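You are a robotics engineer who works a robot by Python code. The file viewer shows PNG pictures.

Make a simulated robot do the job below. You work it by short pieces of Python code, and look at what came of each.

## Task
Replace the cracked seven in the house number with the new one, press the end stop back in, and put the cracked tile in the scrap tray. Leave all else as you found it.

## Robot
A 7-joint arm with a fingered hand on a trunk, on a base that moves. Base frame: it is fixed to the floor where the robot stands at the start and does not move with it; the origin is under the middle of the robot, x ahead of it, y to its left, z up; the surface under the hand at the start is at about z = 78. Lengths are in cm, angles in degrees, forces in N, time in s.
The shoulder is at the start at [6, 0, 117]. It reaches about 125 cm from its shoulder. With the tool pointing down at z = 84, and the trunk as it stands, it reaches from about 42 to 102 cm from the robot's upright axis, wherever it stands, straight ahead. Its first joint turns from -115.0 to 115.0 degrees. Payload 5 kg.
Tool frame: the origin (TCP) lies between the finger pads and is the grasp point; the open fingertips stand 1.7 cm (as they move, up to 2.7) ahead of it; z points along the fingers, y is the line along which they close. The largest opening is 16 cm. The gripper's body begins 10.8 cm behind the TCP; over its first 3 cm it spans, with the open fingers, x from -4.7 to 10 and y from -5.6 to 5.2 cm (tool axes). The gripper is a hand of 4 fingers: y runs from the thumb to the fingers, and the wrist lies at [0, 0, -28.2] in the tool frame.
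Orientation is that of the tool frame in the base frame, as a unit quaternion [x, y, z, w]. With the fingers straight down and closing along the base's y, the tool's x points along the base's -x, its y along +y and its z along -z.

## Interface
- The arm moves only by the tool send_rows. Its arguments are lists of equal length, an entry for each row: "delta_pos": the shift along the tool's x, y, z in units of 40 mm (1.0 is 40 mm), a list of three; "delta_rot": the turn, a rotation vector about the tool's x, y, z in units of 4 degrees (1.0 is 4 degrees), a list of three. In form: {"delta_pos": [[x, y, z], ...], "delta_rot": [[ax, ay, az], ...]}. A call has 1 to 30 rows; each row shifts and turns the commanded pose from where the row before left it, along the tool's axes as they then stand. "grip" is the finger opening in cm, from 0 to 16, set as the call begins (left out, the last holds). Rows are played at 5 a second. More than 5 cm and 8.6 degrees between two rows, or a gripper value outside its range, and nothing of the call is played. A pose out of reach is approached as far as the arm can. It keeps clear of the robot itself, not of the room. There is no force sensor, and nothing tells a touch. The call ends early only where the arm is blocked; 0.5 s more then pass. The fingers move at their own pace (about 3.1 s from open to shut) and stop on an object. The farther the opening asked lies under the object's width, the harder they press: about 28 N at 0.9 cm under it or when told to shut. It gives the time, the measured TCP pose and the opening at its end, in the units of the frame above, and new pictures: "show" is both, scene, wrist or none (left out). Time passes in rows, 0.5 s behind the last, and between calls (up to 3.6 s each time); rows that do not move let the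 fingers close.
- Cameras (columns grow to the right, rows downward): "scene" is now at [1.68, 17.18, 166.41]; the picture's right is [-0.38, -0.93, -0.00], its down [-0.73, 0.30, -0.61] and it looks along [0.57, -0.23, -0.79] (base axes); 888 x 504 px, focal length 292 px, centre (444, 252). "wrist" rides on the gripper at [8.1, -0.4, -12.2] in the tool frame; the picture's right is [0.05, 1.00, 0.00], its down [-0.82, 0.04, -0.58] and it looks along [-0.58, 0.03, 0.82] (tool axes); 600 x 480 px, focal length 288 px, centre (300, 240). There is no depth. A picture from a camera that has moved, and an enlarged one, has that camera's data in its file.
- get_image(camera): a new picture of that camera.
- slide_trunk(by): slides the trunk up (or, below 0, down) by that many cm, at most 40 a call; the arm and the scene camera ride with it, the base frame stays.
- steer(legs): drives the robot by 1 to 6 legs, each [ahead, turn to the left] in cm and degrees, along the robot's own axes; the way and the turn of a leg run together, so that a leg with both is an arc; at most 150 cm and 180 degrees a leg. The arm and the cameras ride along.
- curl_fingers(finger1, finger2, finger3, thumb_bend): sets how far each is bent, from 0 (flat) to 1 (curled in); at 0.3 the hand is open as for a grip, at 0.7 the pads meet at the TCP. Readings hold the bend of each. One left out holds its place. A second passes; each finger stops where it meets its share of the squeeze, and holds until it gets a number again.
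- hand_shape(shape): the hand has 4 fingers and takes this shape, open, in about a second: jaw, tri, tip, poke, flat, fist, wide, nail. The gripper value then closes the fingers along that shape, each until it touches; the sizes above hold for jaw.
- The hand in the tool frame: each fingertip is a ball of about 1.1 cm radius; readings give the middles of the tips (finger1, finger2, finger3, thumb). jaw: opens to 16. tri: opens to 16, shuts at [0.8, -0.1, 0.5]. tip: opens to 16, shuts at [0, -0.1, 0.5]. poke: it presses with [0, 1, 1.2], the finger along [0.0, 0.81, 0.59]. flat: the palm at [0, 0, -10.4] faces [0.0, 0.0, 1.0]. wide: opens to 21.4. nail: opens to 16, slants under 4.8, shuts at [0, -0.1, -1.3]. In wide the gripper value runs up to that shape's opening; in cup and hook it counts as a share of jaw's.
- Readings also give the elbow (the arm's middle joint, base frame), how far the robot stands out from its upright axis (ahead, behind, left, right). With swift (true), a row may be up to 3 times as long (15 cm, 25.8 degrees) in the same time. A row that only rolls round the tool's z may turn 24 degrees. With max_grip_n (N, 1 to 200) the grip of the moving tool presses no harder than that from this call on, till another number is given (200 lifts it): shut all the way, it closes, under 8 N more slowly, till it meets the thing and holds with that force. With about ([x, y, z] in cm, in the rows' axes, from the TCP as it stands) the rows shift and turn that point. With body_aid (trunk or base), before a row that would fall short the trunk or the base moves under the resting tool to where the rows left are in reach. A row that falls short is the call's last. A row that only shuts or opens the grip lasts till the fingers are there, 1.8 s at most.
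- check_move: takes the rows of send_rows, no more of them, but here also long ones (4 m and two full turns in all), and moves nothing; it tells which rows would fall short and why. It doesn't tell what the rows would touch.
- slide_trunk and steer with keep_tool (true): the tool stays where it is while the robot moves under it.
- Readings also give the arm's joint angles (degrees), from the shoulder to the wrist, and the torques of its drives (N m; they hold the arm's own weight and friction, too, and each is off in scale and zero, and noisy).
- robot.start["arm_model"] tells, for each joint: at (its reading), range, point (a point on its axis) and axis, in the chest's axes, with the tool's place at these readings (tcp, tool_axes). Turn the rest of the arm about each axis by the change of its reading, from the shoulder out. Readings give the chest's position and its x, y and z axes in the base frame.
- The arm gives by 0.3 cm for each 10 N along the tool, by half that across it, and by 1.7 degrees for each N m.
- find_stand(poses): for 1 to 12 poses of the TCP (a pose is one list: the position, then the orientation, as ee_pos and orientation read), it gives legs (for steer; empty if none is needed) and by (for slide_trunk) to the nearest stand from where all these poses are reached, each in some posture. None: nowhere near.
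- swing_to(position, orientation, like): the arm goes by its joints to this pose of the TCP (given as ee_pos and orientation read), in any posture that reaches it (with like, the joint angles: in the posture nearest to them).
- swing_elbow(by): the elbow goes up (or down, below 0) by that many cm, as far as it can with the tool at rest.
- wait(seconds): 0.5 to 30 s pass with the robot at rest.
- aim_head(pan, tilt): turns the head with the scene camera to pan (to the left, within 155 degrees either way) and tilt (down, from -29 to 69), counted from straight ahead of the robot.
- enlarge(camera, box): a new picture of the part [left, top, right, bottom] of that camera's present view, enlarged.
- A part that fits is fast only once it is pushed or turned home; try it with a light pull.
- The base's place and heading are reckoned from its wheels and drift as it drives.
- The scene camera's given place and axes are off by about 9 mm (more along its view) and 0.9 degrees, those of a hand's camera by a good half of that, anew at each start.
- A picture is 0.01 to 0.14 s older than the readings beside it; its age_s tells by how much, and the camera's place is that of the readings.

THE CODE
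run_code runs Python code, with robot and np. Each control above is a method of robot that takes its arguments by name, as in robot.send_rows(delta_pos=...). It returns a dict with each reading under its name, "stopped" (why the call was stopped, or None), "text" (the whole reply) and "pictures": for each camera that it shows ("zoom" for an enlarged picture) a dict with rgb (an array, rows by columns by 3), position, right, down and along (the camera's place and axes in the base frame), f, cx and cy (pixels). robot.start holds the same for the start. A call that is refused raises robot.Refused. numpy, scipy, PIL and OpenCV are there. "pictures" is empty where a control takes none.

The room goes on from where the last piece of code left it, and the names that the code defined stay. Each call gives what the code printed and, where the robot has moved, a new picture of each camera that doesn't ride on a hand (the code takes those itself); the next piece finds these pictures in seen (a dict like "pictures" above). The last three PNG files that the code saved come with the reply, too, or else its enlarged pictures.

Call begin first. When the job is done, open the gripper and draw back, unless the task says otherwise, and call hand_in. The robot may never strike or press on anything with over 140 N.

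Request:
begin()

```text
The code runs in /workdir/runs/start0.
time_s: 0.0
ee_pos: [52.63, -36.1, 100.55]
orientation: [0.0, 1.0, 0.001, 0.0]
opening: 16.01
shape: jaw
bend: [0.3, 0.3, 0.3, 0.3]
fingertips: [[2.98, 9.02, 0.67], [-0.05, 9.0, 0.73], [-3.0, 9.03, 0.7], [0.02, -9.17, 0.4]]
joint angles: [59.9, 27.6, 27.4, 113.2, -18.0, 43.3, -111.9]
joint torques: [-1.14, -26.72, 3.56, -12.84, 0.2, -0.03, 0.18]
elbow: [20.94, -21.74, 159.7]
trunk travel left (down, up): [-52.5, 46.5]
robot x, y, heading: [-0.08, -0.04, 0.1]
stands out: [59.3, 31.0, 35.0, 46.9]
chest position: [0.07, -0.05, 116.9]
chest axes: [[1.0, 0.0, -0.0001], [0.0, 1.0, 0.0001], [0.0001, -0.0001, 1.0]]
head pan, tilt: [-22.2, 52.2]
at 0 s; pictures: scene
```

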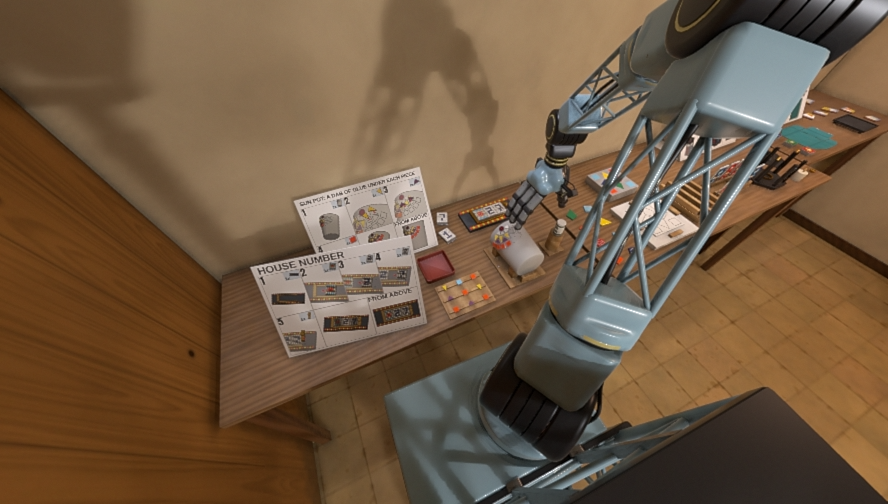

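```python
from PIL import Image
print(robot.start.keys())
print(robot.start['arm_model'])
def save(p,name):
    Image.fromarray(p['rgb']).save(name)
r=robot.enlarge(camera='scene',box=[245,235,435,365]); save(r['pictures']['zoom'],'a.png'); print(r['text'])
r=robot.enlarge(camera='scene',box=[410,180,560,290]); save(r['pictures']['zoom'],'b.png')
r=robot.get_image(camera='wrist'); save(r['pictures']['wrist'],'c.png'); print(r['text'])
```

```text
dict_keys(['stopped', 'text', 'time_s', 'ee_pos', 'orientation', 'opening', 'shape', 'bend', 'fingertips', 'joint angles', 'joint torques', 'elbow', 'trunk travel left (down, up)', 'robot x, y, heading', 'stands out', 'chest position', 'chest axes', 'head pan, tilt', 'pictures', 'arm_model'])
{'at': [59.9, 27.59, 27.39, 113.2, -18.04, 43.34, -111.9], 'range': [[-112.0, 112.0], [-18.0, 155.0], [-147.0, 147.0], [2.0, 147.0], [-164.0, 164.0], [-115.0, 115.0], [-172.0, 172.0]], 'point': [[5.99, 0.01, -9.99], [5.99, 0.01, 0.01], [9.47, -5.99, 13.28], [21.01, -21.93, 42.48], [32.68, -28.06, 34.58], [52.64, -36.08, 11.8], [52.65, -36.08, 4.8]], 'axis': [[0.0001, -0.0001, -1.0], [0.8651, 0.5016, 0.0], [0.2323, -0.4006, 0.8863], [0.5636, 0.7981, 0.213], [0.6372, -0.2559, -0.727], [0.3731, 0.9278, 0.0004], [0.0005, 0.0003, -1.0]], 'slides': [False, False, False, False, False, False, False], 'tcp': [52.66, -36.07, -16.38], 'tool_axes': [[-1.0, 0.0001, -0.0005], [0.0001, 1.0, 0.0003], [0.0005, 0.0003, -1.0]]}
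3.88 times; it has an f, cx and cy of its own
taken
at 0 s; pictures: a.png, b.png, c.png
```

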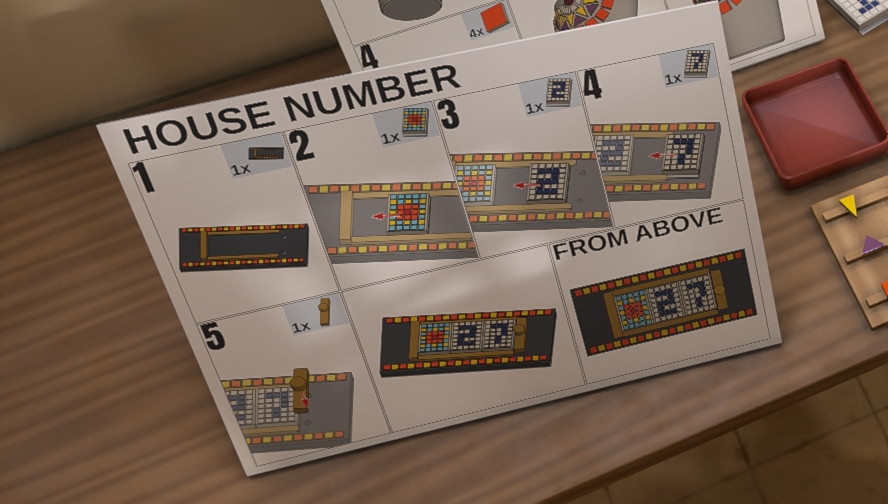

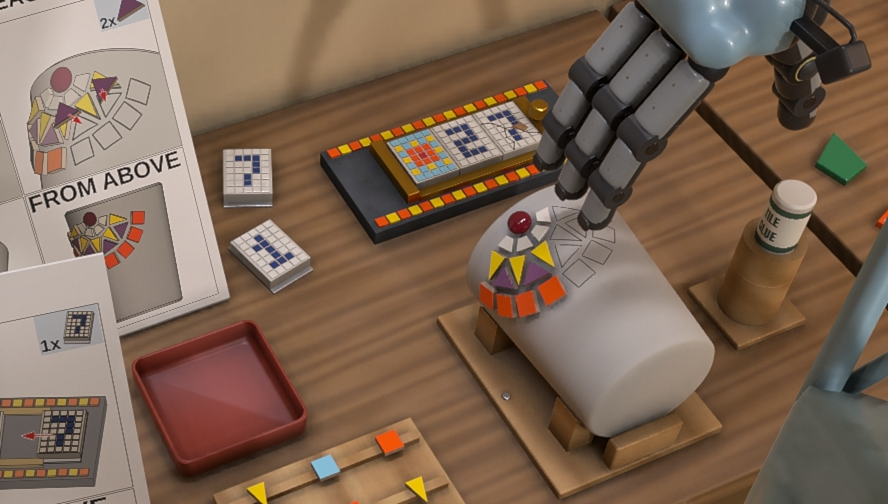

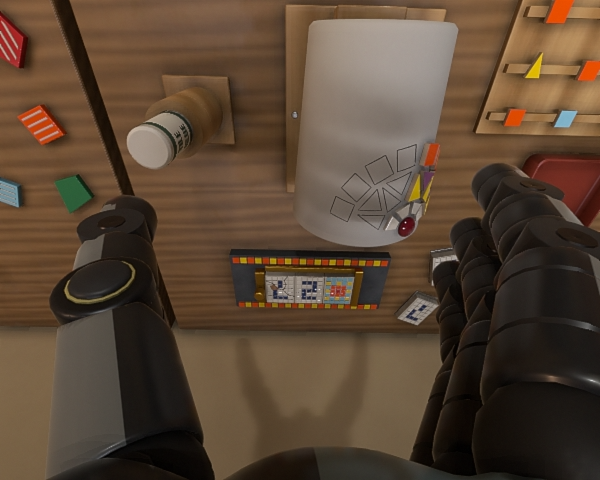

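```python
r=robot.enlarge(camera='scene',box=[275,300,355,360]); save(r['pictures']['zoom'],'a.png'); print(r['text'])
r=robot.enlarge(camera='scene',box=[345,245,425,335]); save(r['pictures']['zoom'],'b.png')
r=robot.enlarge(camera='wrist',box=[225,235,400,325]); save(r['pictures']['zoom'],'c.png'); print(r['text'])
print({k:v for k,v in r['pictures']['zoom'].items() if k!='rgb'})
```

```text
8.40 times; it has an f, cx and cy of its own
3.43 times; it has an f, cx and cy of its own
{'position': array([ 44.47, -36.56, 112.87]), 'right': array([-0.0511,  0.9987, -0.0014]), 'down': array([0.8161, 0.0426, 0.5764]), 'along': array([ 0.5757,  0.0283, -0.8172]), 'f': 987.8, 'cx': 257.1, 'cy': 102.9, 'age_s': 0.082}
at 0 s; pictures: a.png, b.png, c.png
```

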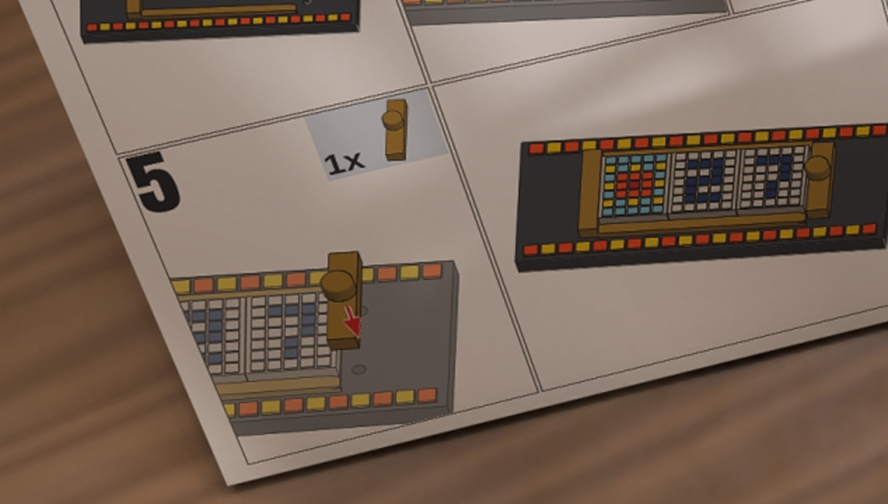

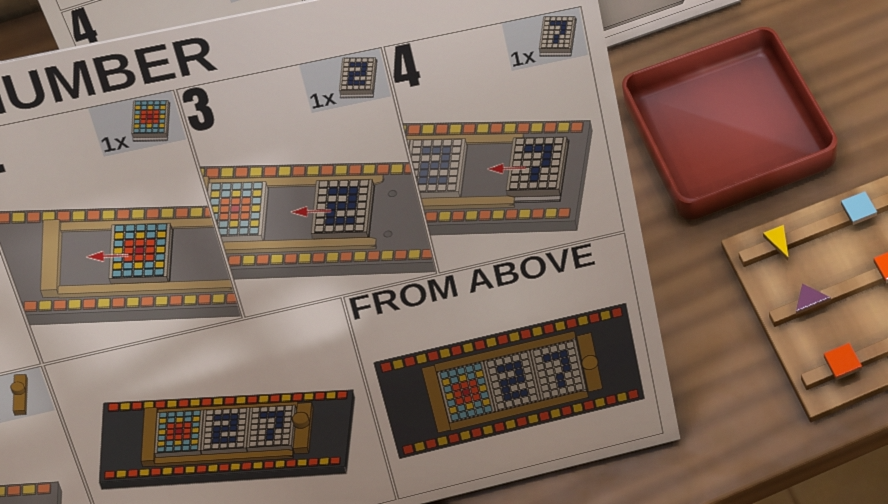

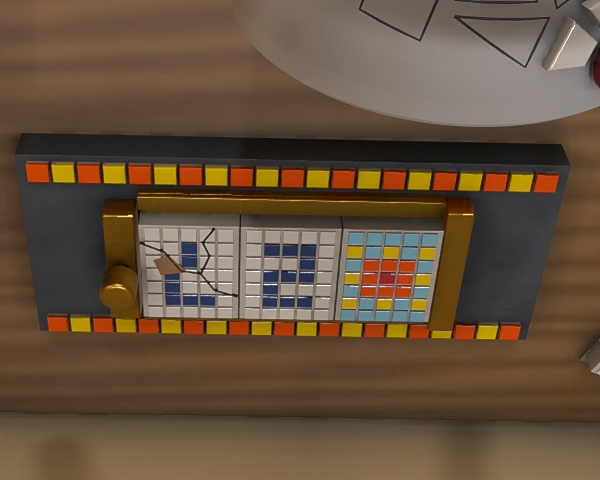

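```python
from scipy.spatial.transform import Rotation as Rot
import cv2
np.set_printoptions(precision=2,suppress=True)
def ray(p,u,v):
    d=np.array(p['along'])+np.array(p['right'])*(u-p['cx'])/p['f']+np.array(p['down'])*(v-p['cy'])/p['f']
    return np.array(p['position']),d/np.linalg.norm(d)
def onz(p,u,v,z):
    o,d=ray(p,u,v); return o+d*(z-o[2])/d[2]
def proj(p,X):
    d=np.array(X)-np.array(p['position']); z=d@np.array(p['along'])
    return np.array([p['cx']+p['f']*(d@np.array(p['right']))/z,p['cy']+p['f']*(d@np.array(p['down']))/z])
def tri(obs):
    A=np.zeros((3,3));b=np.zeros(3)
    for p,u,v in obs:
        o,d=ray(p,u,v);M=np.eye(3)-np.outer(d,d);A+=M;b+=M@o
    X=np.linalg.solve(A,b)
    return X,[np.round(proj(p,X)-[u,v],1).tolist() for p,u,v in obs]
w0=r['pictures']['zoom']
for n,(u,v) in dict(c1=(15,156),c2=(570,168),c3=(527,338),c4=(40,330),knob=(117,297)).items():
    print(n,onz(w0,u,v,79.2))
s0=robot.start['pictures']['scene']
for n,(u,v) in dict(seven=(442,216),one=(447,235),tray=(436,267),wall=(500,186),pot=(520,250),glue=(559,222),knob=(507,203)).items():
    print(n,onz(s0,u,v,78.5))
ww=robot.get_image(camera='wrist')['pictures']['wrist']
print(onz(ww,300,330,78),onz(ww,418,308,79),onz(ww,445,262,79))
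```

```text
c1 [ 71.55 -45.74  79.2 ]
c2 [ 70.96 -21.55  79.2 ]
c3 [ 81.88 -21.15  79.2 ]
c4 [ 82.58 -45.48  79.2 ]
knob [ 80.03 -41.58  79.2 ]
seven [ 82.92 -15.03  78.5 ]
one [ 72.34 -12.91  78.5 ]
tray [59.51 -3.23 78.5 ]
wall [ 90.79 -47.05  78.5 ]
pot [ 54.76 -35.86  78.5 ]
glue [ 61.43 -58.53  78.5 ]
knob [ 79.57 -44.34  78.5 ]
[ 89.93 -34.28  78.  ] [ 81.6  -14.33  79.  ] [ 71.27 -13.18  79.  ]
at 0 s; pictures: none, as the robot has not moved
```

```python
S={'r':robot.start}
def upd(r):
    S['r']=r; return r
def meas():
    r=S['r']; return np.array(r['ee_pos'],float),Rot.from_quat(r['orientation'])
CMD={'p':np.array(robot.start['ee_pos'],float),'R':Rot.from_quat(robot.start['orientation'])}
def sync():
    CMD['p'],CMD['R']=meas()
R0=Rot.from_quat([0,1,0,0])
def ori(yaw=0,tilt=0,roll=0):
    # yaw about base z; tilt about (yawed) y; roll about (yawed) x
    return Rot.from_euler('z',yaw,degrees=True)*Rot.from_euler('y',tilt,degrees=True)*Rot.from_euler('x',roll,degrees=True)*R0
def rows_to(p,R,step=2.0,astep=5.0,p0=None,Rs=None):
    p0=CMD['p'] if p0 is None else p0; Rs=CMD['R'] if Rs is None else Rs
    p=np.array(p,float); rv=(Rs.inv()*R).as_rotvec()
    n=max(1,int(np.ceil(max(np.linalg.norm(p-p0)/step,np.degrees(np.linalg.norm(rv))/astep)-1e-6)))
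    dp=[];dr=[];Rc=Rs
    for i in range(n):
        dp.append((Rc.inv().apply((p-p0)/n)/4).tolist()); dr.append((np.degrees(rv/n)/4).tolist())
        Rc=Rc*Rot.from_rotvec(rv/n)
    return dp,dr
def rep(r):
    p,R=meas(); e=np.degrees((R*CMD['R'].inv()).as_rotvec())
    print('t',r['time_s'],'pos',p,'err',p-CMD['p'],'rerr',e,'open',r['opening'],'stop',r['stopped'])
def go(p=None,R=None,step=2.0,astep=5.0,hold=0,quiet=False,**kw):
    p=CMD['p'].copy() if p is None else np.array(p,float); R=CMD['R'] if R is None else R
    dp,dr=rows_to(p,R,step,astep)
    dp+= [[0,0,0]]*hold; dr+=[[0,0,0]]*hold
    for i in range(0,len(dp),30):
        r=upd(robot.send_rows(delta_pos=dp[i:i+30],delta_rot=dr[i:i+30],**kw))
        if r['stopped']:
            print('STOPPED',r['text']); sync(); return r
    CMD['p']=p;CMD['R']=R
    if not quiet: rep(r)
    return r
def chk(p,R):
    dp,dr=rows_to(p,R,50,50)
    print(robot.check_move(delta_pos=dp,delta_rot=dr)['text'])
def wr(name=None):
    p=robot.get_image(camera='wrist')['pictures']['wrist']
    if name: save(p,name)
    return p
def zoom(cam,box,name=None):
    p=robot.enlarge(camera=cam,box=[int(b) for b in box])['pictures']['zoom']
    if name: save(p,name)
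    return p
r=go([72,-38,101],R0)
print(r['text'])
w1=wr('a.png')
```

```text
t 2.5 pos [ 72.12 -38.05 101.14] err [ 0.12 -0.05  0.14] rerr [0.11 0.11 0.  ] open 16.01 stop None
time_s: 2.5
ee_pos: [72.12, -38.05, 101.14]
orientation: [0.0, 1.0, 0.001, -0.001]
opening: 16.01
shape: jaw
bend: [0.3, 0.3, 0.3, 0.3]
fingertips: [[2.98, 9.02, 0.67], [-0.05, 9.0, 0.73], [-3.0, 9.03, 0.7], [0.02, -9.17, 0.4]]
joint angles: [46.0, 43.4, 25.4, 83.7, -20.3, 57.7, -105.8]
joint torques: [-0.57, -38.64, 5.01, -13.97, 0.32, -0.09, 0.0]
elbow: [33.19, -25.13, 150.61]
joints allow a turn about the tool's z of: [330.0, -90.0]
trunk travel left (down, up): [-52.5, 46.5]
robot x, y, heading: [-0.08, -0.04, 0.1]
stands out: [78.3, 31.0, 35.0, 48.8]
chest position: [0.07, -0.05, 116.9]
chest axes: [[1.0, 0.0, 0.0], [0.0, 1.0, 0.0001], [0.0, -0.0001, 1.0]]
head pan, tilt: [-22.2, 52.2]
at 2 s; pictures: scene, a.png
```

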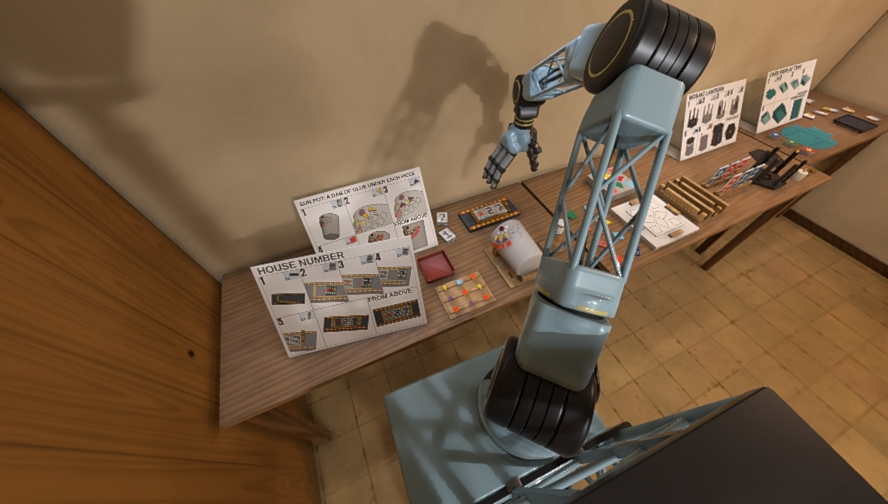

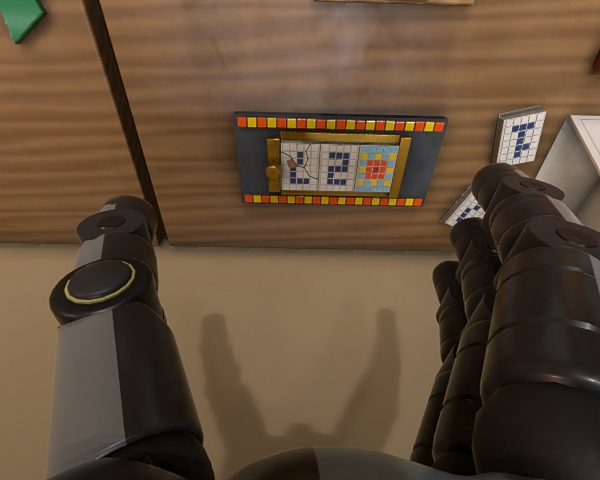

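```python
z1=zoom('wrist',[225,90,455,230],'a.png')
r=go([74,-38,91])
w2=wr('b.png')
```

```text
t 4.2 pos [ 74.01 -37.98  91.19] err [0.01 0.02 0.19] rerr [0.11 0.11 0.  ] open 16.01 stop None
at 4 s; pictures: scene, a.png, b.png
```

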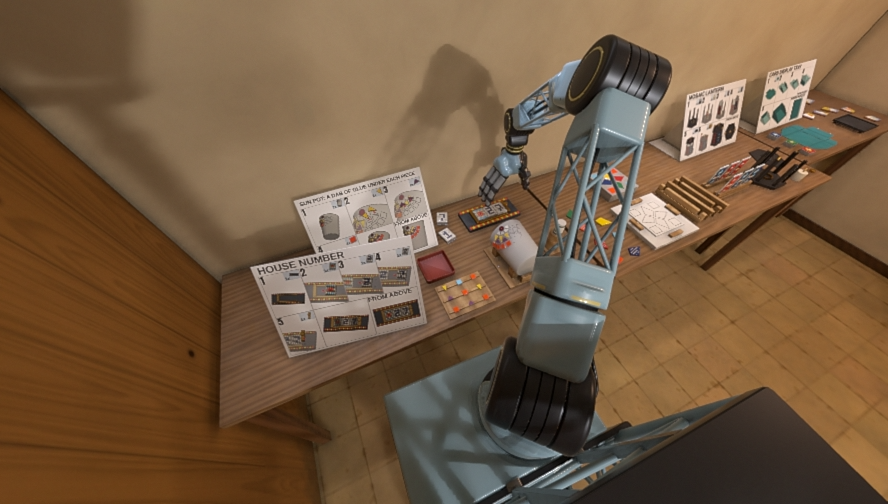

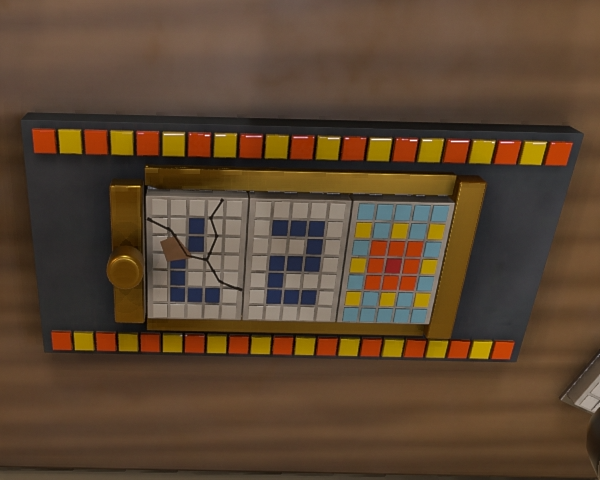

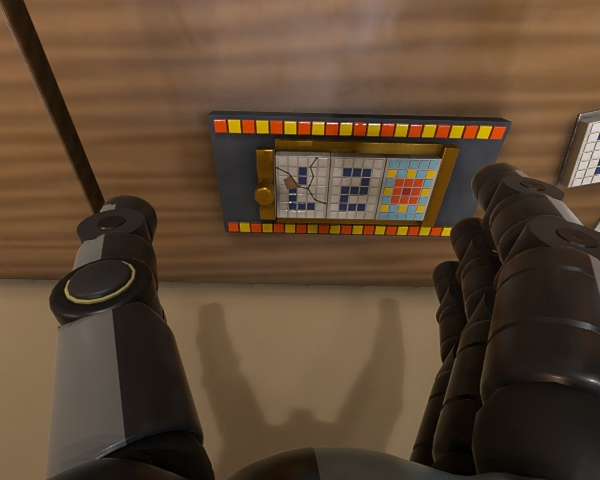

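```python
import pickle
V=[]
def boxof(p,pts,m=10):
    uv=np.array([proj(p,X) for X in pts]); l,t=uv.min(0)-m; rr,b=uv.max(0)+m
    return [max(0,l),max(0,t),min(p['rgb'].shape[1],rr),min(p['rgb'].shape[0],b)]
FR=[[71,-46,79.2],[71,-21,79.2],[82.5,-21,79.2],[82.5,-46,79.2]]
def view(pts=FR,m=8):
    w=wr(); z=zoom('wrist',boxof(w,pts,m)); p,R=meas()
    V.append(dict(w=w,z=z,p=p,R=R)); return V[-1]
def sheet(ims,name,cols=2,scale=1):
    ims=[Image.fromarray(i if isinstance(i,np.ndarray) else i['rgb']) for i in ims]
    W=max(i.width for i in ims);H=max(i.height for i in ims);n=len(ims);rows=(n+cols-1)//cols
    s=Image.new('RGB',(W*cols,H*rows))
    for k,i in enumerate(ims): s.paste(i,((k%cols)*W,(k//cols)*H))
    if scale!=1: s=s.resize((int(s.width*scale),int(s.height*scale)),Image.LANCZOS)
    s.save(name)
view()
for p,R in [([75,-34,93],ori(0,15)),([74,-40,93],ori(45)),([76,-41,93],ori(90)),([76,-41,91],ori(90,-25)),([75,-36,95],ori(45,12))]:
    go(p,R,step=3,astep=8,hold=1); view()
sheet([v['z'] for v in V],'a.png',2); sheet([v['w'] for v in V],'b.png',3,0.7)
```

```text
t 5.2 pos [ 75.06 -34.06  93.18] err [ 0.06 -0.06  0.18] rerr [-0.23 -0.18  0.03] open 16.01 stop None
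t 7.1 pos [ 74.17 -39.98  93.12] err [0.17 0.02 0.12] rerr [-0.06 -0.15  0.03] open 16.01 stop None
t 9.4 pos [ 76.14 -40.93  93.08] err [0.14 0.07 0.08] rerr [0.08 0.24 0.24] open 16.01 stop None
t 10.6 pos [ 76.03 -41.06  92.83] err [ 0.03 -0.06  1.83] rerr [-21.84  -0.11   0.14] open 16.01 stop None
t 12.8 pos [ 75.11 -34.99  94.73] err [ 0.11  1.01 -0.27] rerr [-21.99   0.07  -0.27] open 16.01 stop None
at 13 s; pictures: scene, a.png, b.png
```

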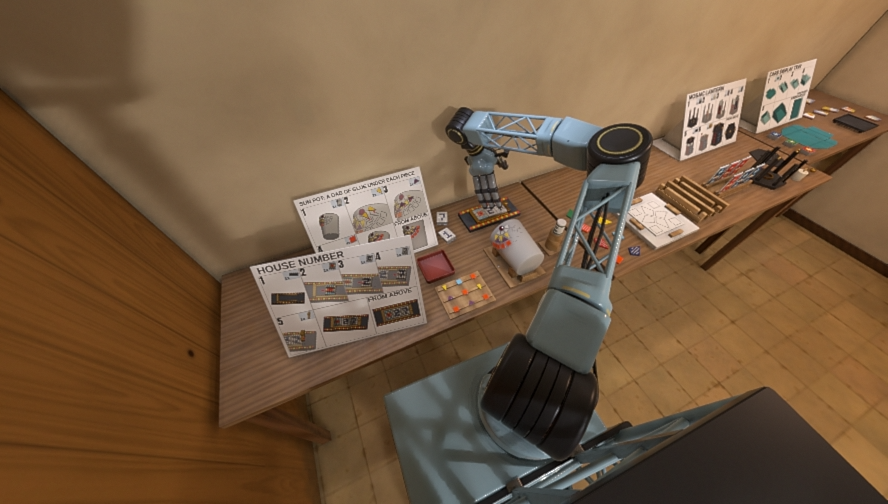

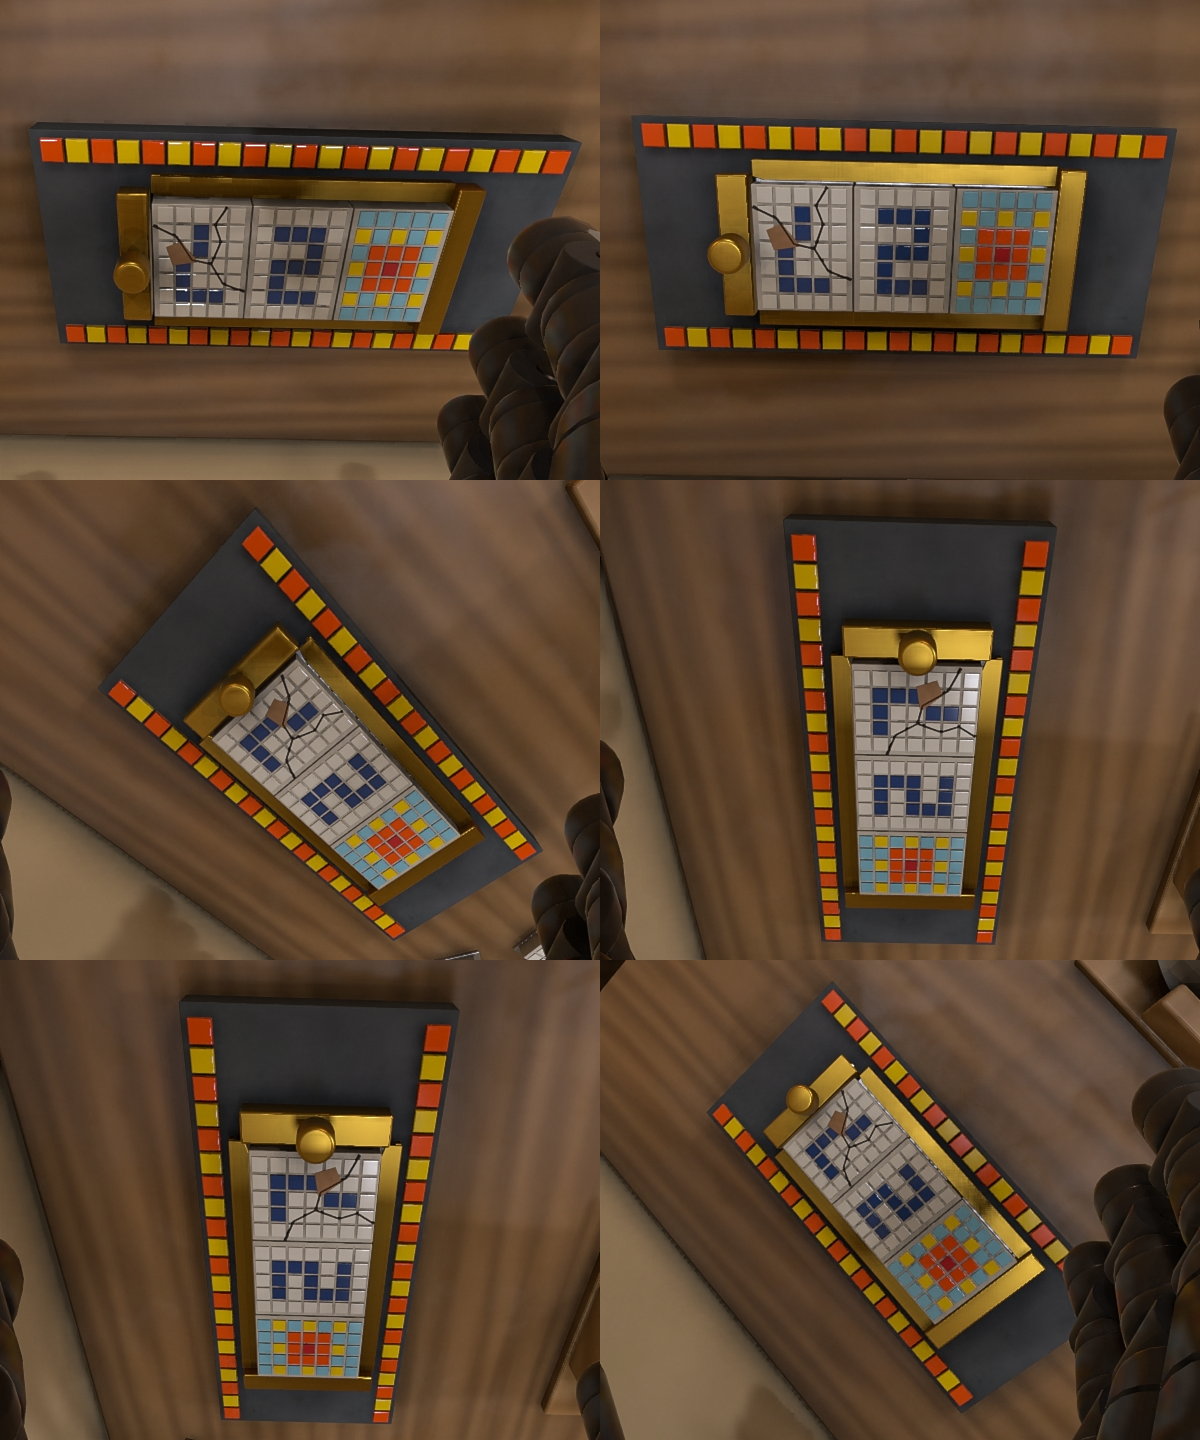

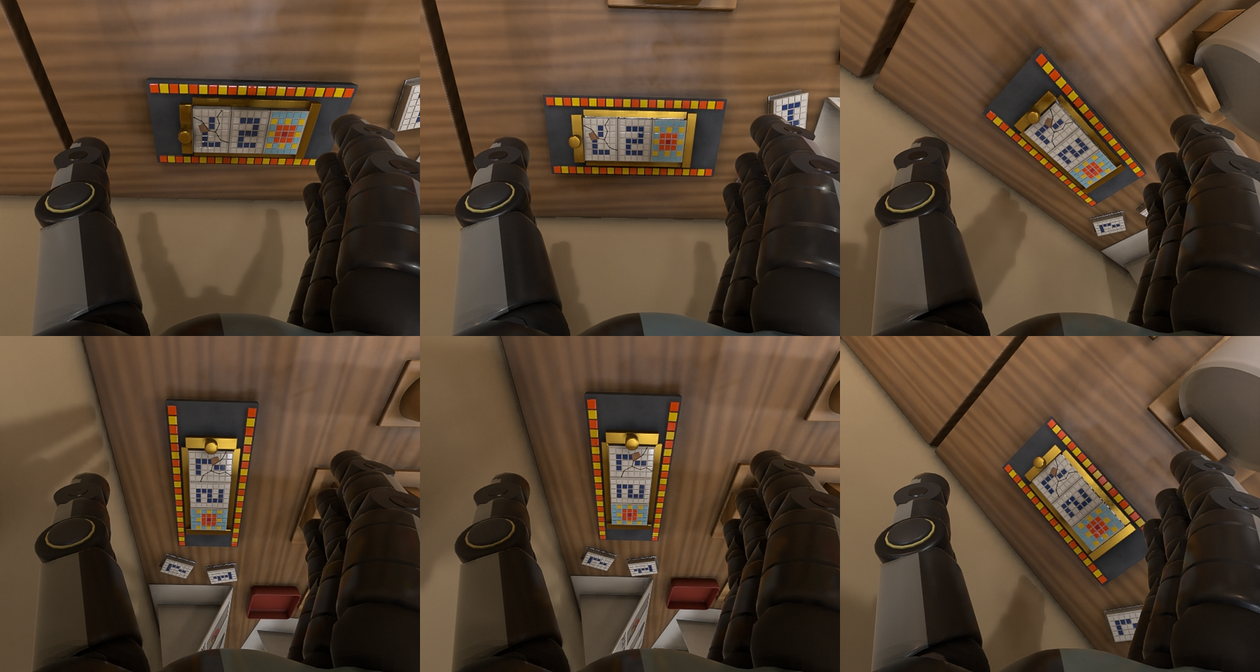

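```python
print(S['r']['text']); print(S['r'].keys())
p,R=meas(); print('wrist',p+R.apply([0,0,-28.2]),'j6..',p+R.apply([0,0,-21]))
zoom('scene',[420,90,560,230],'a.png')
```

```text
time_s: 12.8
ee_pos: [75.11, -34.99, 94.73]
orientation: [-0.353, 0.895, -0.214, -0.168]
opening: 16.01
shape: jaw
bend: [0.3, 0.3, 0.3, 0.3]
fingertips: [[3.04, 8.98, 0.63], [0.03, 9.06, 0.59], [-2.99, 9.06, 0.55], [0.02, -9.17, 0.4]]
joint angles: [55.1, 75.2, 74.6, 86.1, -96.4, 98.5, -105.0]
joint torques: [-0.2, -39.83, 16.87, -6.17, -0.51, 0.7, 0.04]
elbow: [37.05, -37.07, 128.51]
joints allow a turn about the tool's z of: [280.0, -60.0]
trunk travel left (down, up): [-52.4, 46.6]
robot x, y, heading: [-0.08, -0.04, 0.1]
stands out: [85.1, 31.0, 35.0, 46.7]
chest position: [0.01, -0.06, 116.78]
chest axes: [[1.0, -0.0002, -0.0001], [0.0002, 1.0, 0.0004], [0.0001, -0.0004, 1.0]]
head pan, tilt: [-22.2, 52.2]
dict_keys(['stopped', 'text', 'time_s', 'ee_pos', 'orientation', 'opening', 'shape', 'bend', 'fingertips', 'joint angles', 'joint torques', 'elbow', "joints allow a turn about the tool's z of", 'trunk travel left (down, up)', 'robot x, y, heading', 'stands out', 'chest position', 'chest axes', 'head pan, tilt', 'pictures'])
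wrist [ 79.33 -20.84 118.75] j6.. [ 78.25 -24.45 112.62]
at 13 s; pictures: a.png
```

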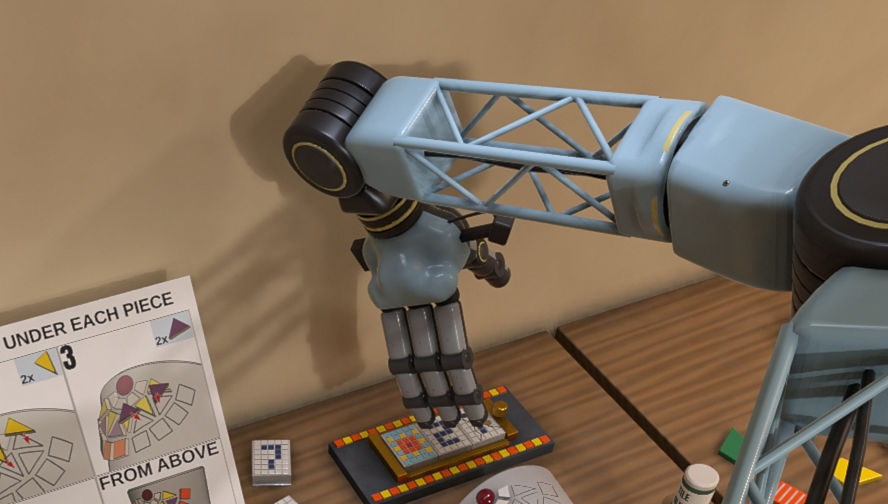

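```python
class Short(Exception): pass
def go(p=None,R=None,step=2.0,astep=5.0,hold=0,quiet=False,check=True,tol=(0.8,3.0),**kw):
    p=CMD['p'].copy() if p is None else np.array(p,float); R=CMD['R'] if R is None else R
    dp,dr=rows_to(p,R,step,astep)
    dp+= [[0,0,0]]*hold; dr+=[[0,0,0]]*hold
    for i in range(0,len(dp),30):
        if check:
            c=robot.check_move(delta_pos=dp[i:i+30],delta_rot=dr[i:i+30]); S['c']=c
            if 'OKTEXT' in S and not S['OKTEXT'](c): raise Short(c['text'])
        r=upd(robot.send_rows(delta_pos=dp[i:i+30],delta_rot=dr[i:i+30],**kw))
        if r['stopped'] or not r['text'].startswith('time_s'):
            print('NOTE',r['text'][:400])
        if r['stopped']:
            sync(); raise Short('stopped')
    CMD['p']=p;CMD['R']=R
    if not quiet: rep(r)
    pm,Rm=meas()
    if np.linalg.norm(pm-p)>tol[0] or np.degrees((Rm*R.inv()).magnitude())>tol[1]:
        print(r['text']); sync(); raise Short('off pose')
    return r
sync()
dp,dr=rows_to([74,-37,95],R0,3,6)
c=robot.check_move(delta_pos=dp,delta_rot=dr); print(c)
r=go([74,-37,95],R0,3,6,hold=1); print(r['text'])
dp,dr=rows_to([74,-37,95],ori(150),3,8)
c=robot.check_move(delta_pos=dp,delta_rot=dr); print(c)
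```

```text
{'stopped': None, 'text': 'every row is in reach\nfingertips at the last pose, as now bent (base frame): [[70.9, -27.8, 94.4], [73.9, -27.8, 94.4], [76.9, -27.8, 94.4], [74.0, -46.0, 94.6]]', 'every row is in reach': '', 'fingertips at the last pose, as now bent (base frame)': [[70.9, -27.8, 94.4], [73.9, -27.8, 94.4], [76.9, -27.8, 94.4], [74.0, -46.0, 94.6]], 'pictures': {}}
t 15.3 pos [ 73.88 -36.81  95.03] err [-0.12  0.19  0.03] rerr [-0.11  0.23  0.11] open 16.01 stop None
time_s: 15.3
ee_pos: [73.88, -36.81, 95.03]
orientation: [-0.001, 1.0, -0.001, -0.002]
opening: 16.01
shape: jaw
bend: [0.3, 0.3, 0.3, 0.3]
fingertips: [[3.04, 8.98, 0.63], [0.03, 9.06, 0.59], [-2.99, 9.06, 0.55], [0.02, -9.17, 0.4]]
joint angles: [68.2, 81.8, 87.5, 83.2, -81.6, 88.7, -75.4]
joint torques: [-0.94, -40.47, 17.9, -3.5, 0.15, 0.14, -0.15]
elbow: [28.58, -44.35, 123.9]
joints allow a turn about the tool's z of: [250.0, -90.0]
trunk travel left (down, up): [-52.4, 46.6]
robot x, y, heading: [-0.08, -0.04, 0.1]
stands out: [79.0, 31.0, 35.0, 52.4]
chest position: [-0.06, -0.12, 116.98]
chest axes: [[1.0, 0.0, -0.0001], [0.0, 1.0, 0.0002], [0.0001, -0.0002, 1.0]]
head pan, tilt: [-22.2, 52.2]
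{'stopped': None, 'text': 'would fall short: row 13, 14, 15, 16, 17, 18, 19 (row 13: joint 7 at its end (1 is at the shoulder); short by 0.2 cm and 5.0 degrees; another posture of the arm reaches the last pose; with body_aid the robot looks for a place from which the rows are in reach)\nfingertips at the last pose, as now bent (base frame): [[72.1, -46.1, 94.4], [69.5, -44.6, 94.4], [66.9, -43.1, 94.4], [78.5, -28.8, 94.6]]', 'would fall short': 'row 13, 14, 15, 16, 17, 18, 19 (row 13: joint 7 at its end (1 is at the shoulder); short by 0.2 cm and 5.0 degrees; another posture of the arm reaches the last pose; with body_aid the robot looks for a place from which the rows are in reach)', 'fingertips at the last pose, as now bent (base frame)': [[72.1, -46.1, 94.4], [69.5, -44.6, 94.4], [66.9, -43.1, 94.4], [78.5, -28.8, 94.6]], 'pictures': {}}
at 15 s; pictures: scene
```

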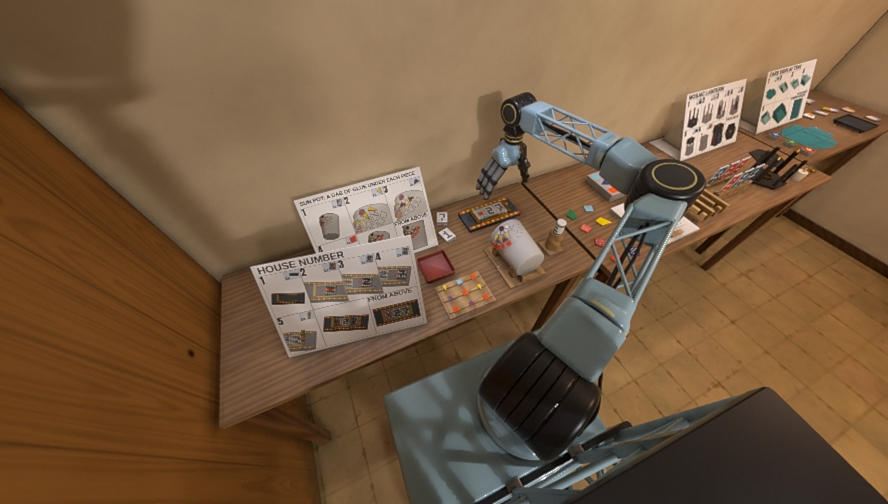

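```python
S['OKTEXT']=lambda c:'every row is in reach' in c['text']
view()
for p,R in [([75,-34,93],ori(-45)),([75,-30,93],ori(-90)),([75,-33,91],ori(-90,-22)),([72,-38,89],ori(0,-22)),([74,-38,90],ori(0,0,20))]:
    go(p,R,step=3,astep=8,hold=1); view()
sheet([v['z'] for v in V[6:]],'a.png',2); sheet([v['w'] for v in V[6:]],'b.png',3,0.7)
```

```text
t 17.5 pos [ 75.06 -33.7   93.03] err [0.06 0.3  0.03] rerr [ 0.06 -0.15  0.33] open 16.01 stop None
t 19.2 pos [ 74.88 -29.77  93.06] err [-0.12  0.23  0.06] rerr [-0.08 -0.08 -0.08] open 16.01 stop None
t 20.4 pos [ 74.87 -32.9   91.04] err [-0.13  0.1   0.04] rerr [-0.17 -0.29  0.22] open 16.01 stop None
t 24.0 pos [ 71.9  -37.9   88.96] err [-0.1   0.1  -0.04] rerr [ 0.11 -0.26  0.02] open 16.01 stop None
t 25.3 pos [ 73.83 -37.88  89.98] err [-0.17  0.12 -0.02] rerr [ 0.04 -0.02  0.11] open 16.01 stop None
at 25 s; pictures: scene, a.png, b.png
```

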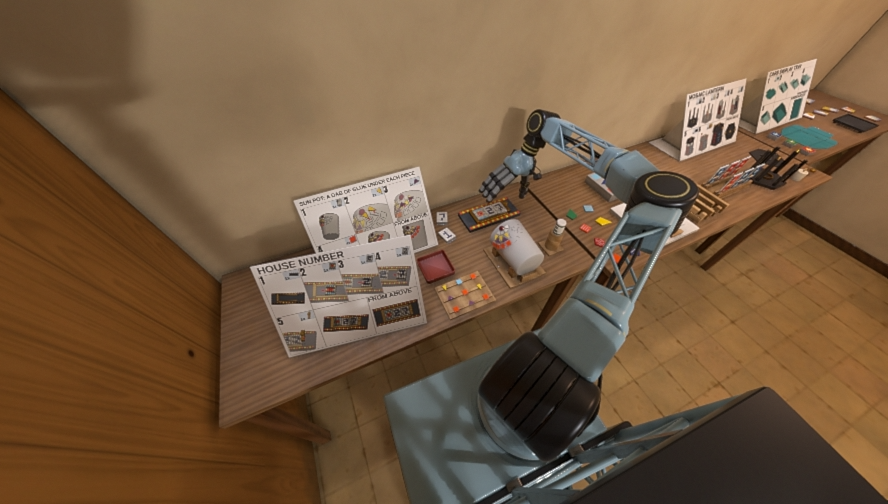

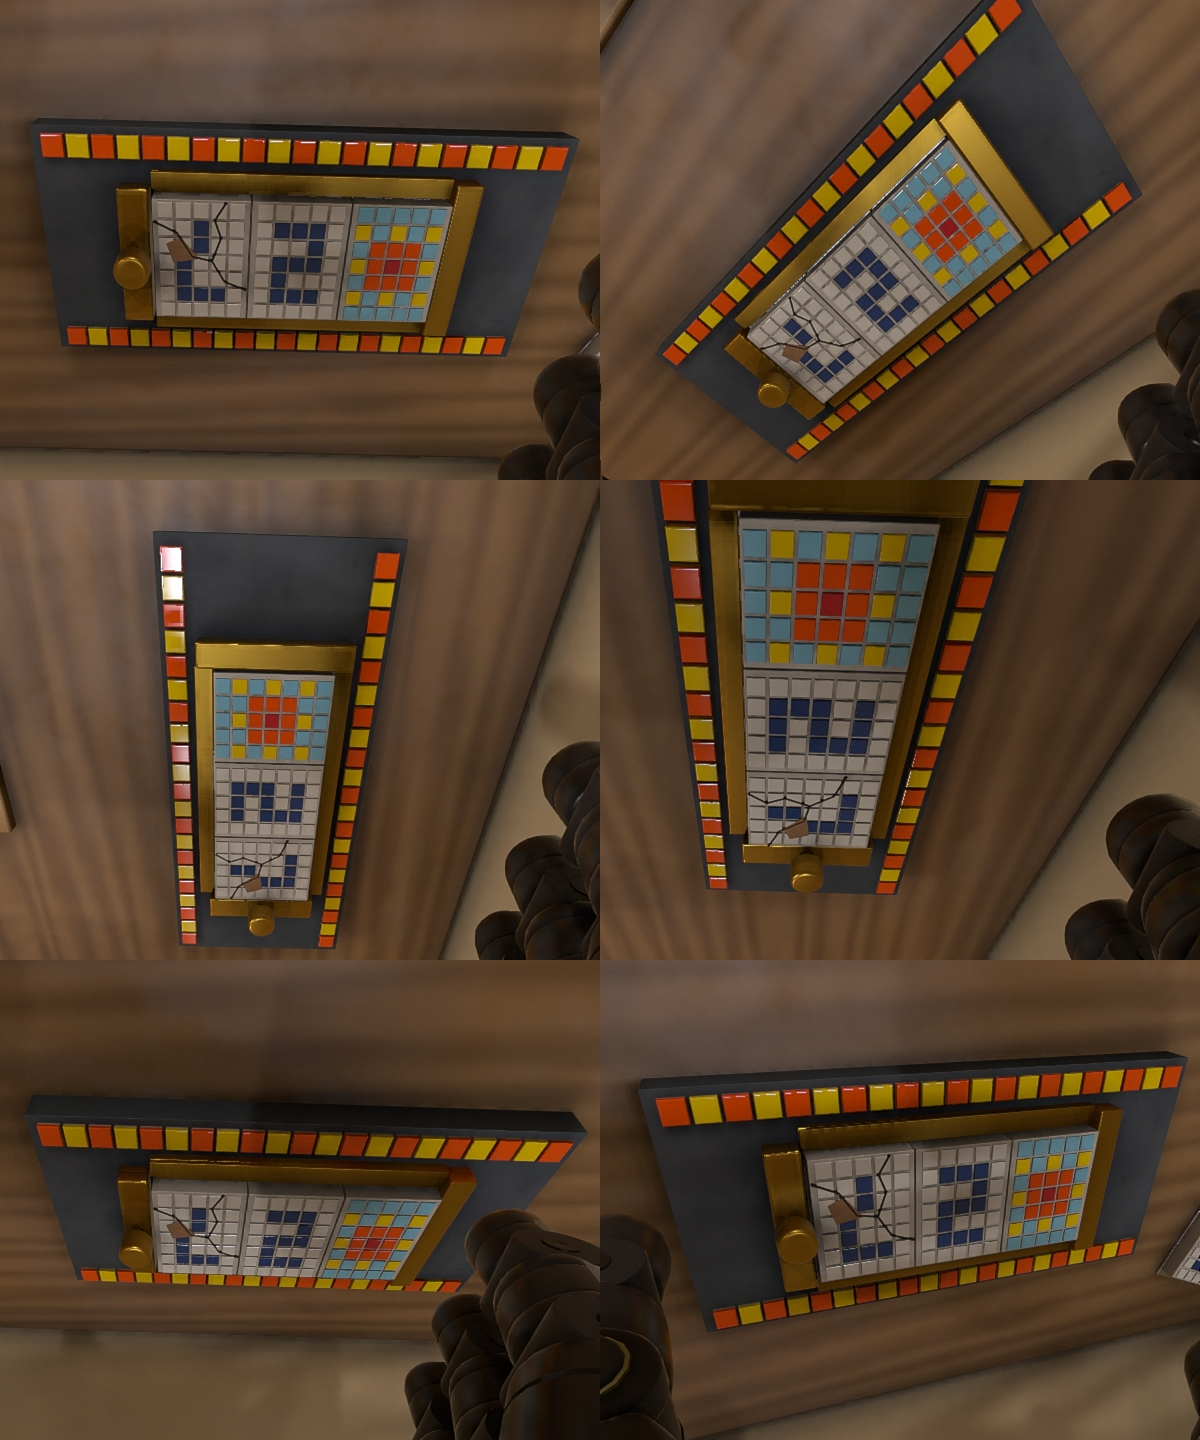

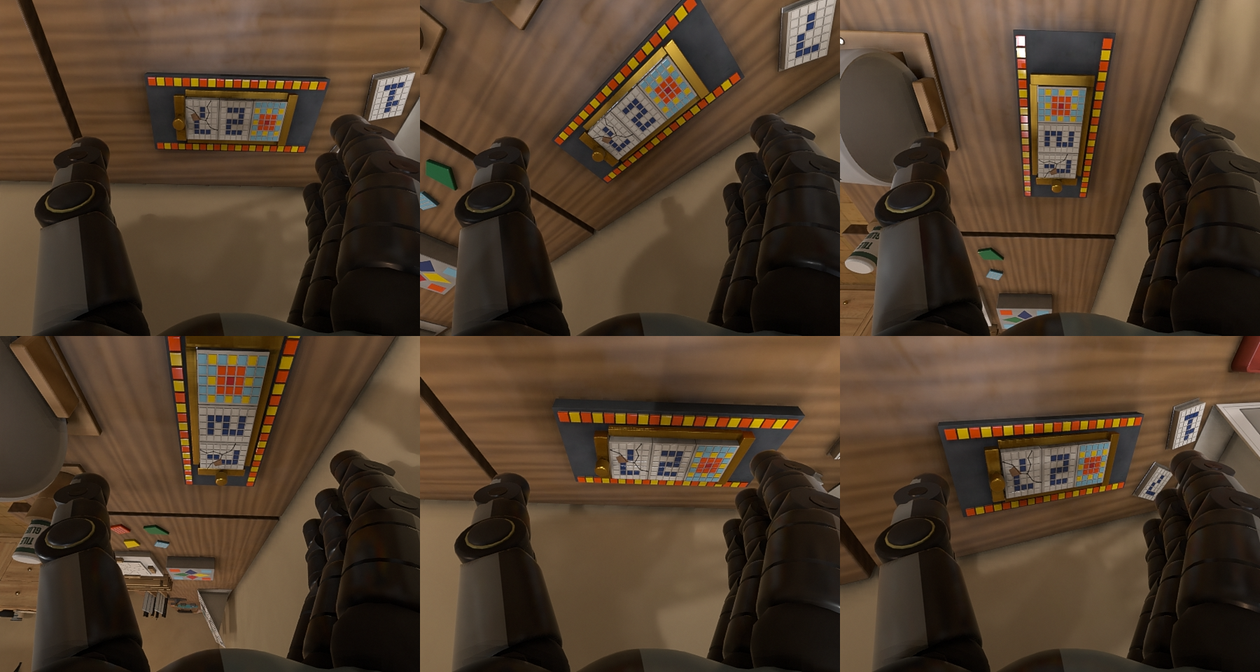

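```python
from scipy.optimize import least_squares
def blobs(p):
    hsv=cv2.cvtColor(p['rgb'],cv2.COLOR_RGB2HSV).astype(int);H,Sa,Vv=hsv[...,0],hsv[...,1],hsv[...,2]
    out=[]
    for c,m in ((0,(H<=11)&(Sa>170)&(Vv>90)),(1,(H>=22)&(H<=32)&(Sa>170)&(Vv>90))):
        m=cv2.morphologyEx(m.astype(np.uint8),cv2.MORPH_OPEN,np.ones((3,3)))
        n,l,st,ce=cv2.connectedComponentsWithStats(m,connectivity=4)
        for i in range(1,n):
            if st[i,4]<40: continue
            ys,xs=np.nonzero(l==i)
            if xs.min()==0 or ys.min()==0 or xs.max()==m.shape[1]-1 or ys.max()==m.shape[0]-1: continue
            P=np.array([onz(p,x+.5,y+.5,79.2)[:2] for x,y in zip(xs[::3],ys[::3])])
            ext=P.max(0)-P.min(0)
            if 0.75<ext[0]<1.35 and 0.75<ext[1]<1.35: out.append((c,ce[i][0]+.5,ce[i][1]+.5,onz(p,ce[i][0]+.5,ce[i][1]+.5,79.2)))
    return out
for k,v in enumerate(V):
    b=blobs(v['z']); v['b']=b
    P=np.array([x[3] for x in b]); 
    print(k,len(b),P.min(0),P.max(0))
for x in sorted(V[1]['b'],key=lambda x:(x[3][0]>76,x[3][1])): print(x[0],x[3])
```

```text
0 41 [ 71.49 -44.55  79.2 ] [ 81.73 -22.12  79.2 ]
1 42 [ 71.39 -44.58  79.2 ] [ 81.57 -21.95  79.2 ]
2 42 [ 70.99 -44.27  79.2 ] [ 81.3  -21.33  79.2 ]
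3 42 [ 70.43 -44.54  79.2 ] [ 80.78 -21.61  79.2 ]
4 42 [ 70.47 -44.47  79.2 ] [ 80.78 -21.59  79.2 ]
5 33 [ 71.07 -44.49  79.2 ] [ 81.02 -22.    79.2 ]
6 42 [ 71.49 -44.63  79.2 ] [ 81.72 -21.87  79.2 ]
7 41 [ 71.66 -45.04  79.2 ] [ 81.87 -22.33  79.2 ]
8 25 [ 71.21 -45.58  79.2 ] [ 81.32 -23.05  79.2 ]
9 32 [ 71.45 -46.04  79.2 ] [ 81.78 -27.49  79.2 ]
10 41 [ 71.74 -44.73  79.2 ] [ 82.14 -21.51  79.2 ]
11 38 [ 71.57 -44.39  79.2 ] [ 81.81 -21.41  79.2 ]
0 [ 72.03 -44.58  79.2 ]
1 [ 71.99 -43.47  79.2 ]
0 [ 71.95 -42.35  79.2 ]
1 [ 71.92 -41.24  79.2 ]
0 [ 71.88 -40.12  79.2 ]
1 [ 71.85 -39.    79.2 ]
0 [ 71.83 -37.89  79.2 ]
1 [ 71.81 -36.78  79.2 ]
0 [ 71.76 -35.67  79.2 ]
1 [ 71.74 -34.54  79.2 ]
0 [ 71.69 -33.42  79.2 ]
1 [ 71.67 -32.31  79.2 ]
0 [ 71.63 -31.19  79.2 ]
1 [ 71.64 -30.06  79.2 ]
0 [ 71.57 -28.96  79.2 ]
1 [ 71.54 -27.85  79.2 ]
0 [ 71.5  -26.72  79.2 ]
1 [ 71.48 -25.59  79.2 ]
0 [ 71.44 -24.48  79.2 ]
1 [ 71.42 -23.36  79.2 ]
0 [ 71.39 -22.26  79.2 ]
0 [ 81.57 -44.33  79.2 ]
1 [ 81.54 -43.23  79.2 ]
0 [ 81.52 -42.11  79.2 ]
1 [ 81.5  -40.99  79.2 ]
0 [ 81.48 -39.87  79.2 ]
1 [ 81.45 -38.74  79.2 ]
0 [ 81.43 -37.63  79.2 ]
1 [ 81.39 -36.5   79.2 ]
0 [ 81.36 -35.39  79.2 ]
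1 [ 81.34 -34.27  79.2 ]
0 [ 81.29 -33.15  79.2 ]
1 [ 81.28 -32.03  79.2 ]
0 [ 81.24 -30.92  79.2 ]
1 [ 81.18 -29.78  79.2 ]
0 [ 81.18 -28.66  79.2 ]
1 [ 81.12 -27.55  79.2 ]
0 [ 81.11 -26.42  79.2 ]
1 [ 81.06 -25.3   79.2 ]
0 [ 81.03 -24.18  79.2 ]
1 [ 80.96 -23.06  79.2 ]
0 [ 80.96 -21.95  79.2 ]
at 25 s; pictures: none, as the robot has not moved
```

```python
CAL=np.zeros(6)
def cor(p,cal=None,ex=None):
    cal=CAL if cal is None else cal
    M=np.array([p['right'],p['down'],p['along']]).T
    M=Rot.from_matrix(M).as_matrix()
    pos=np.array(p['position'])+M@cal[:3]; M2=M@Rot.from_rotvec(np.radians(cal[3:6])).as_matrix()
    if ex is not None:
        pos=pos+ex[:3]; M2=Rot.from_rotvec(np.radians(ex[3:])).as_matrix()@M2
    q=dict(p); q.update(position=pos,right=M2[:,0],down=M2[:,1],along=M2[:,2]); return q
def projn(p,X):
    d=np.atleast_2d(X)-np.array(p['position']); z=d@np.array(p['along'])
    return np.stack([p['cx']+p['f']*(d@np.array(p['right']))/z,p['cy']+p['f']*(d@np.array(p['down']))/z],1)
IJ=np.array([(j,i) for j in (-0.5,0.5) for i in range(-10,11)]); COL=np.array([abs(int(i))%2 for j,i in IJ])
def model(m):
    P=np.c_[IJ[:,0]*m[4],IJ[:,1]*m[5],np.zeros(len(IJ))]
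    return Rot.from_euler('z',m[3],degrees=True).apply(P)+m[:3]
m0=np.array([76.2,-33.5,79.2,1.7,9.55,1.118])
def assign(m):
    P=model(m)
    for v in V:
        q=cor(v['z']); a=[]
        for c,u,w,_ in v['b']:
            X=onz(q,u,w,m[2]); d=np.linalg.norm(P-X,axis=1)+10*(COL!=c); k=d.argmin()
            if d[k]<1.15: a.append((k,u,w))
        v['a']=np.array(a)
def res(x,sp=0.05,sr=0.1):
    P=model(x[:6]); out=[]
    for i,v in enumerate(V):
        ex=x[12+6*i:18+6*i]; q=cor(v['z'],x[6:12],ex)
        out.append((projn(q,P[v['a'][:,0].astype(int)])-v['a'][:,1:]).ravel()/0.7); out.append(ex[:3]/sp); out.append(ex[3:]/sr)
    return np.concatenate(out)
x=np.r_[m0,np.zeros(6+6*len(V))]
for it in range(3):
    assign(x[:6]); s=least_squares(res,x,loss='soft_l1'); x=s.x; CAL=x[6:12].copy()
    print(np.round(x[:12],3),s.cost)
print(np.round(x[12:].reshape(-1,6),2))
P=model(x[:6])
for i,v in enumerate(V):
    v['ex']=x[12+6*i:18+6*i]; v['q']=cor(v['z'],CAL,v['ex'])
    e=projn(v['q'],P[v['a'][:,0].astype(int)])-v['a'][:,1:]; print(i,len(e),np.sqrt((e**2).mean()).round(2))
print(np.sqrt(np.diag(np.linalg.inv(s.jac.T@s.jac)))[:12].round(3))
FM=x[:6].copy()
```

```text
[ 76.03 -33.72  79.65   2.3    9.53   1.11  -0.39  -0.05  -0.43   0.46
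   0.1   -0.68] 130.54016518791212
[ 76.04 -33.73  79.67   2.21   9.52   1.11  -0.39  -0.04  -0.39   0.46
   0.06  -0.6 ] 95.639123645215
[ 76.04 -33.73  79.67   2.21   9.52   1.11  -0.39  -0.04  -0.39   0.46
   0.06  -0.6 ] 95.63912364500115
[[-0.02 -0.02  0.02 -0.01  0.01 -0.02]
 [-0.02 -0.01  0.01  0.    0.03 -0.02]
 [ 0.02 -0.05 -0.03 -0.04  0.01 -0.1 ]
 [-0.02  0.03 -0.14  0.06 -0.04 -0.01]
 [-0.04 -0.01 -0.02 -0.   -0.   -0.  ]
 [ 0.04  0.02  0.03  0.01 -0.14 -0.03]
 [-0.01  0.05 -0.    0.02 -0.    0.01]
 [ 0.02 -0.05 -0.02 -0.07  0.01  0.09]
 [ 0.05  0.07  0.02  0.02 -0.26  0.27]
 [-0.03 -0.    0.04 -0.06 -0.13 -0.09]
 [ 0.09  0.05  0.01 -0.03  0.1   0.11]
 [-0.03 -0.12  0.01 -0.03  0.01  0.02]]
0 41 0.4
1 42 0.22
2 42 0.17
3 42 0.28
4 42 0.25
5 33 0.51
6 42 0.39
7 41 0.17
8 25 0.35
9 32 0.55
10 41 0.29
11 38 0.29
[0.03 0.04 0.13 0.24 0.09 0.01 0.06 0.07 0.22 0.06 0.15 0.2 ]
at 25 s; pictures: none, as the robot has not moved
```

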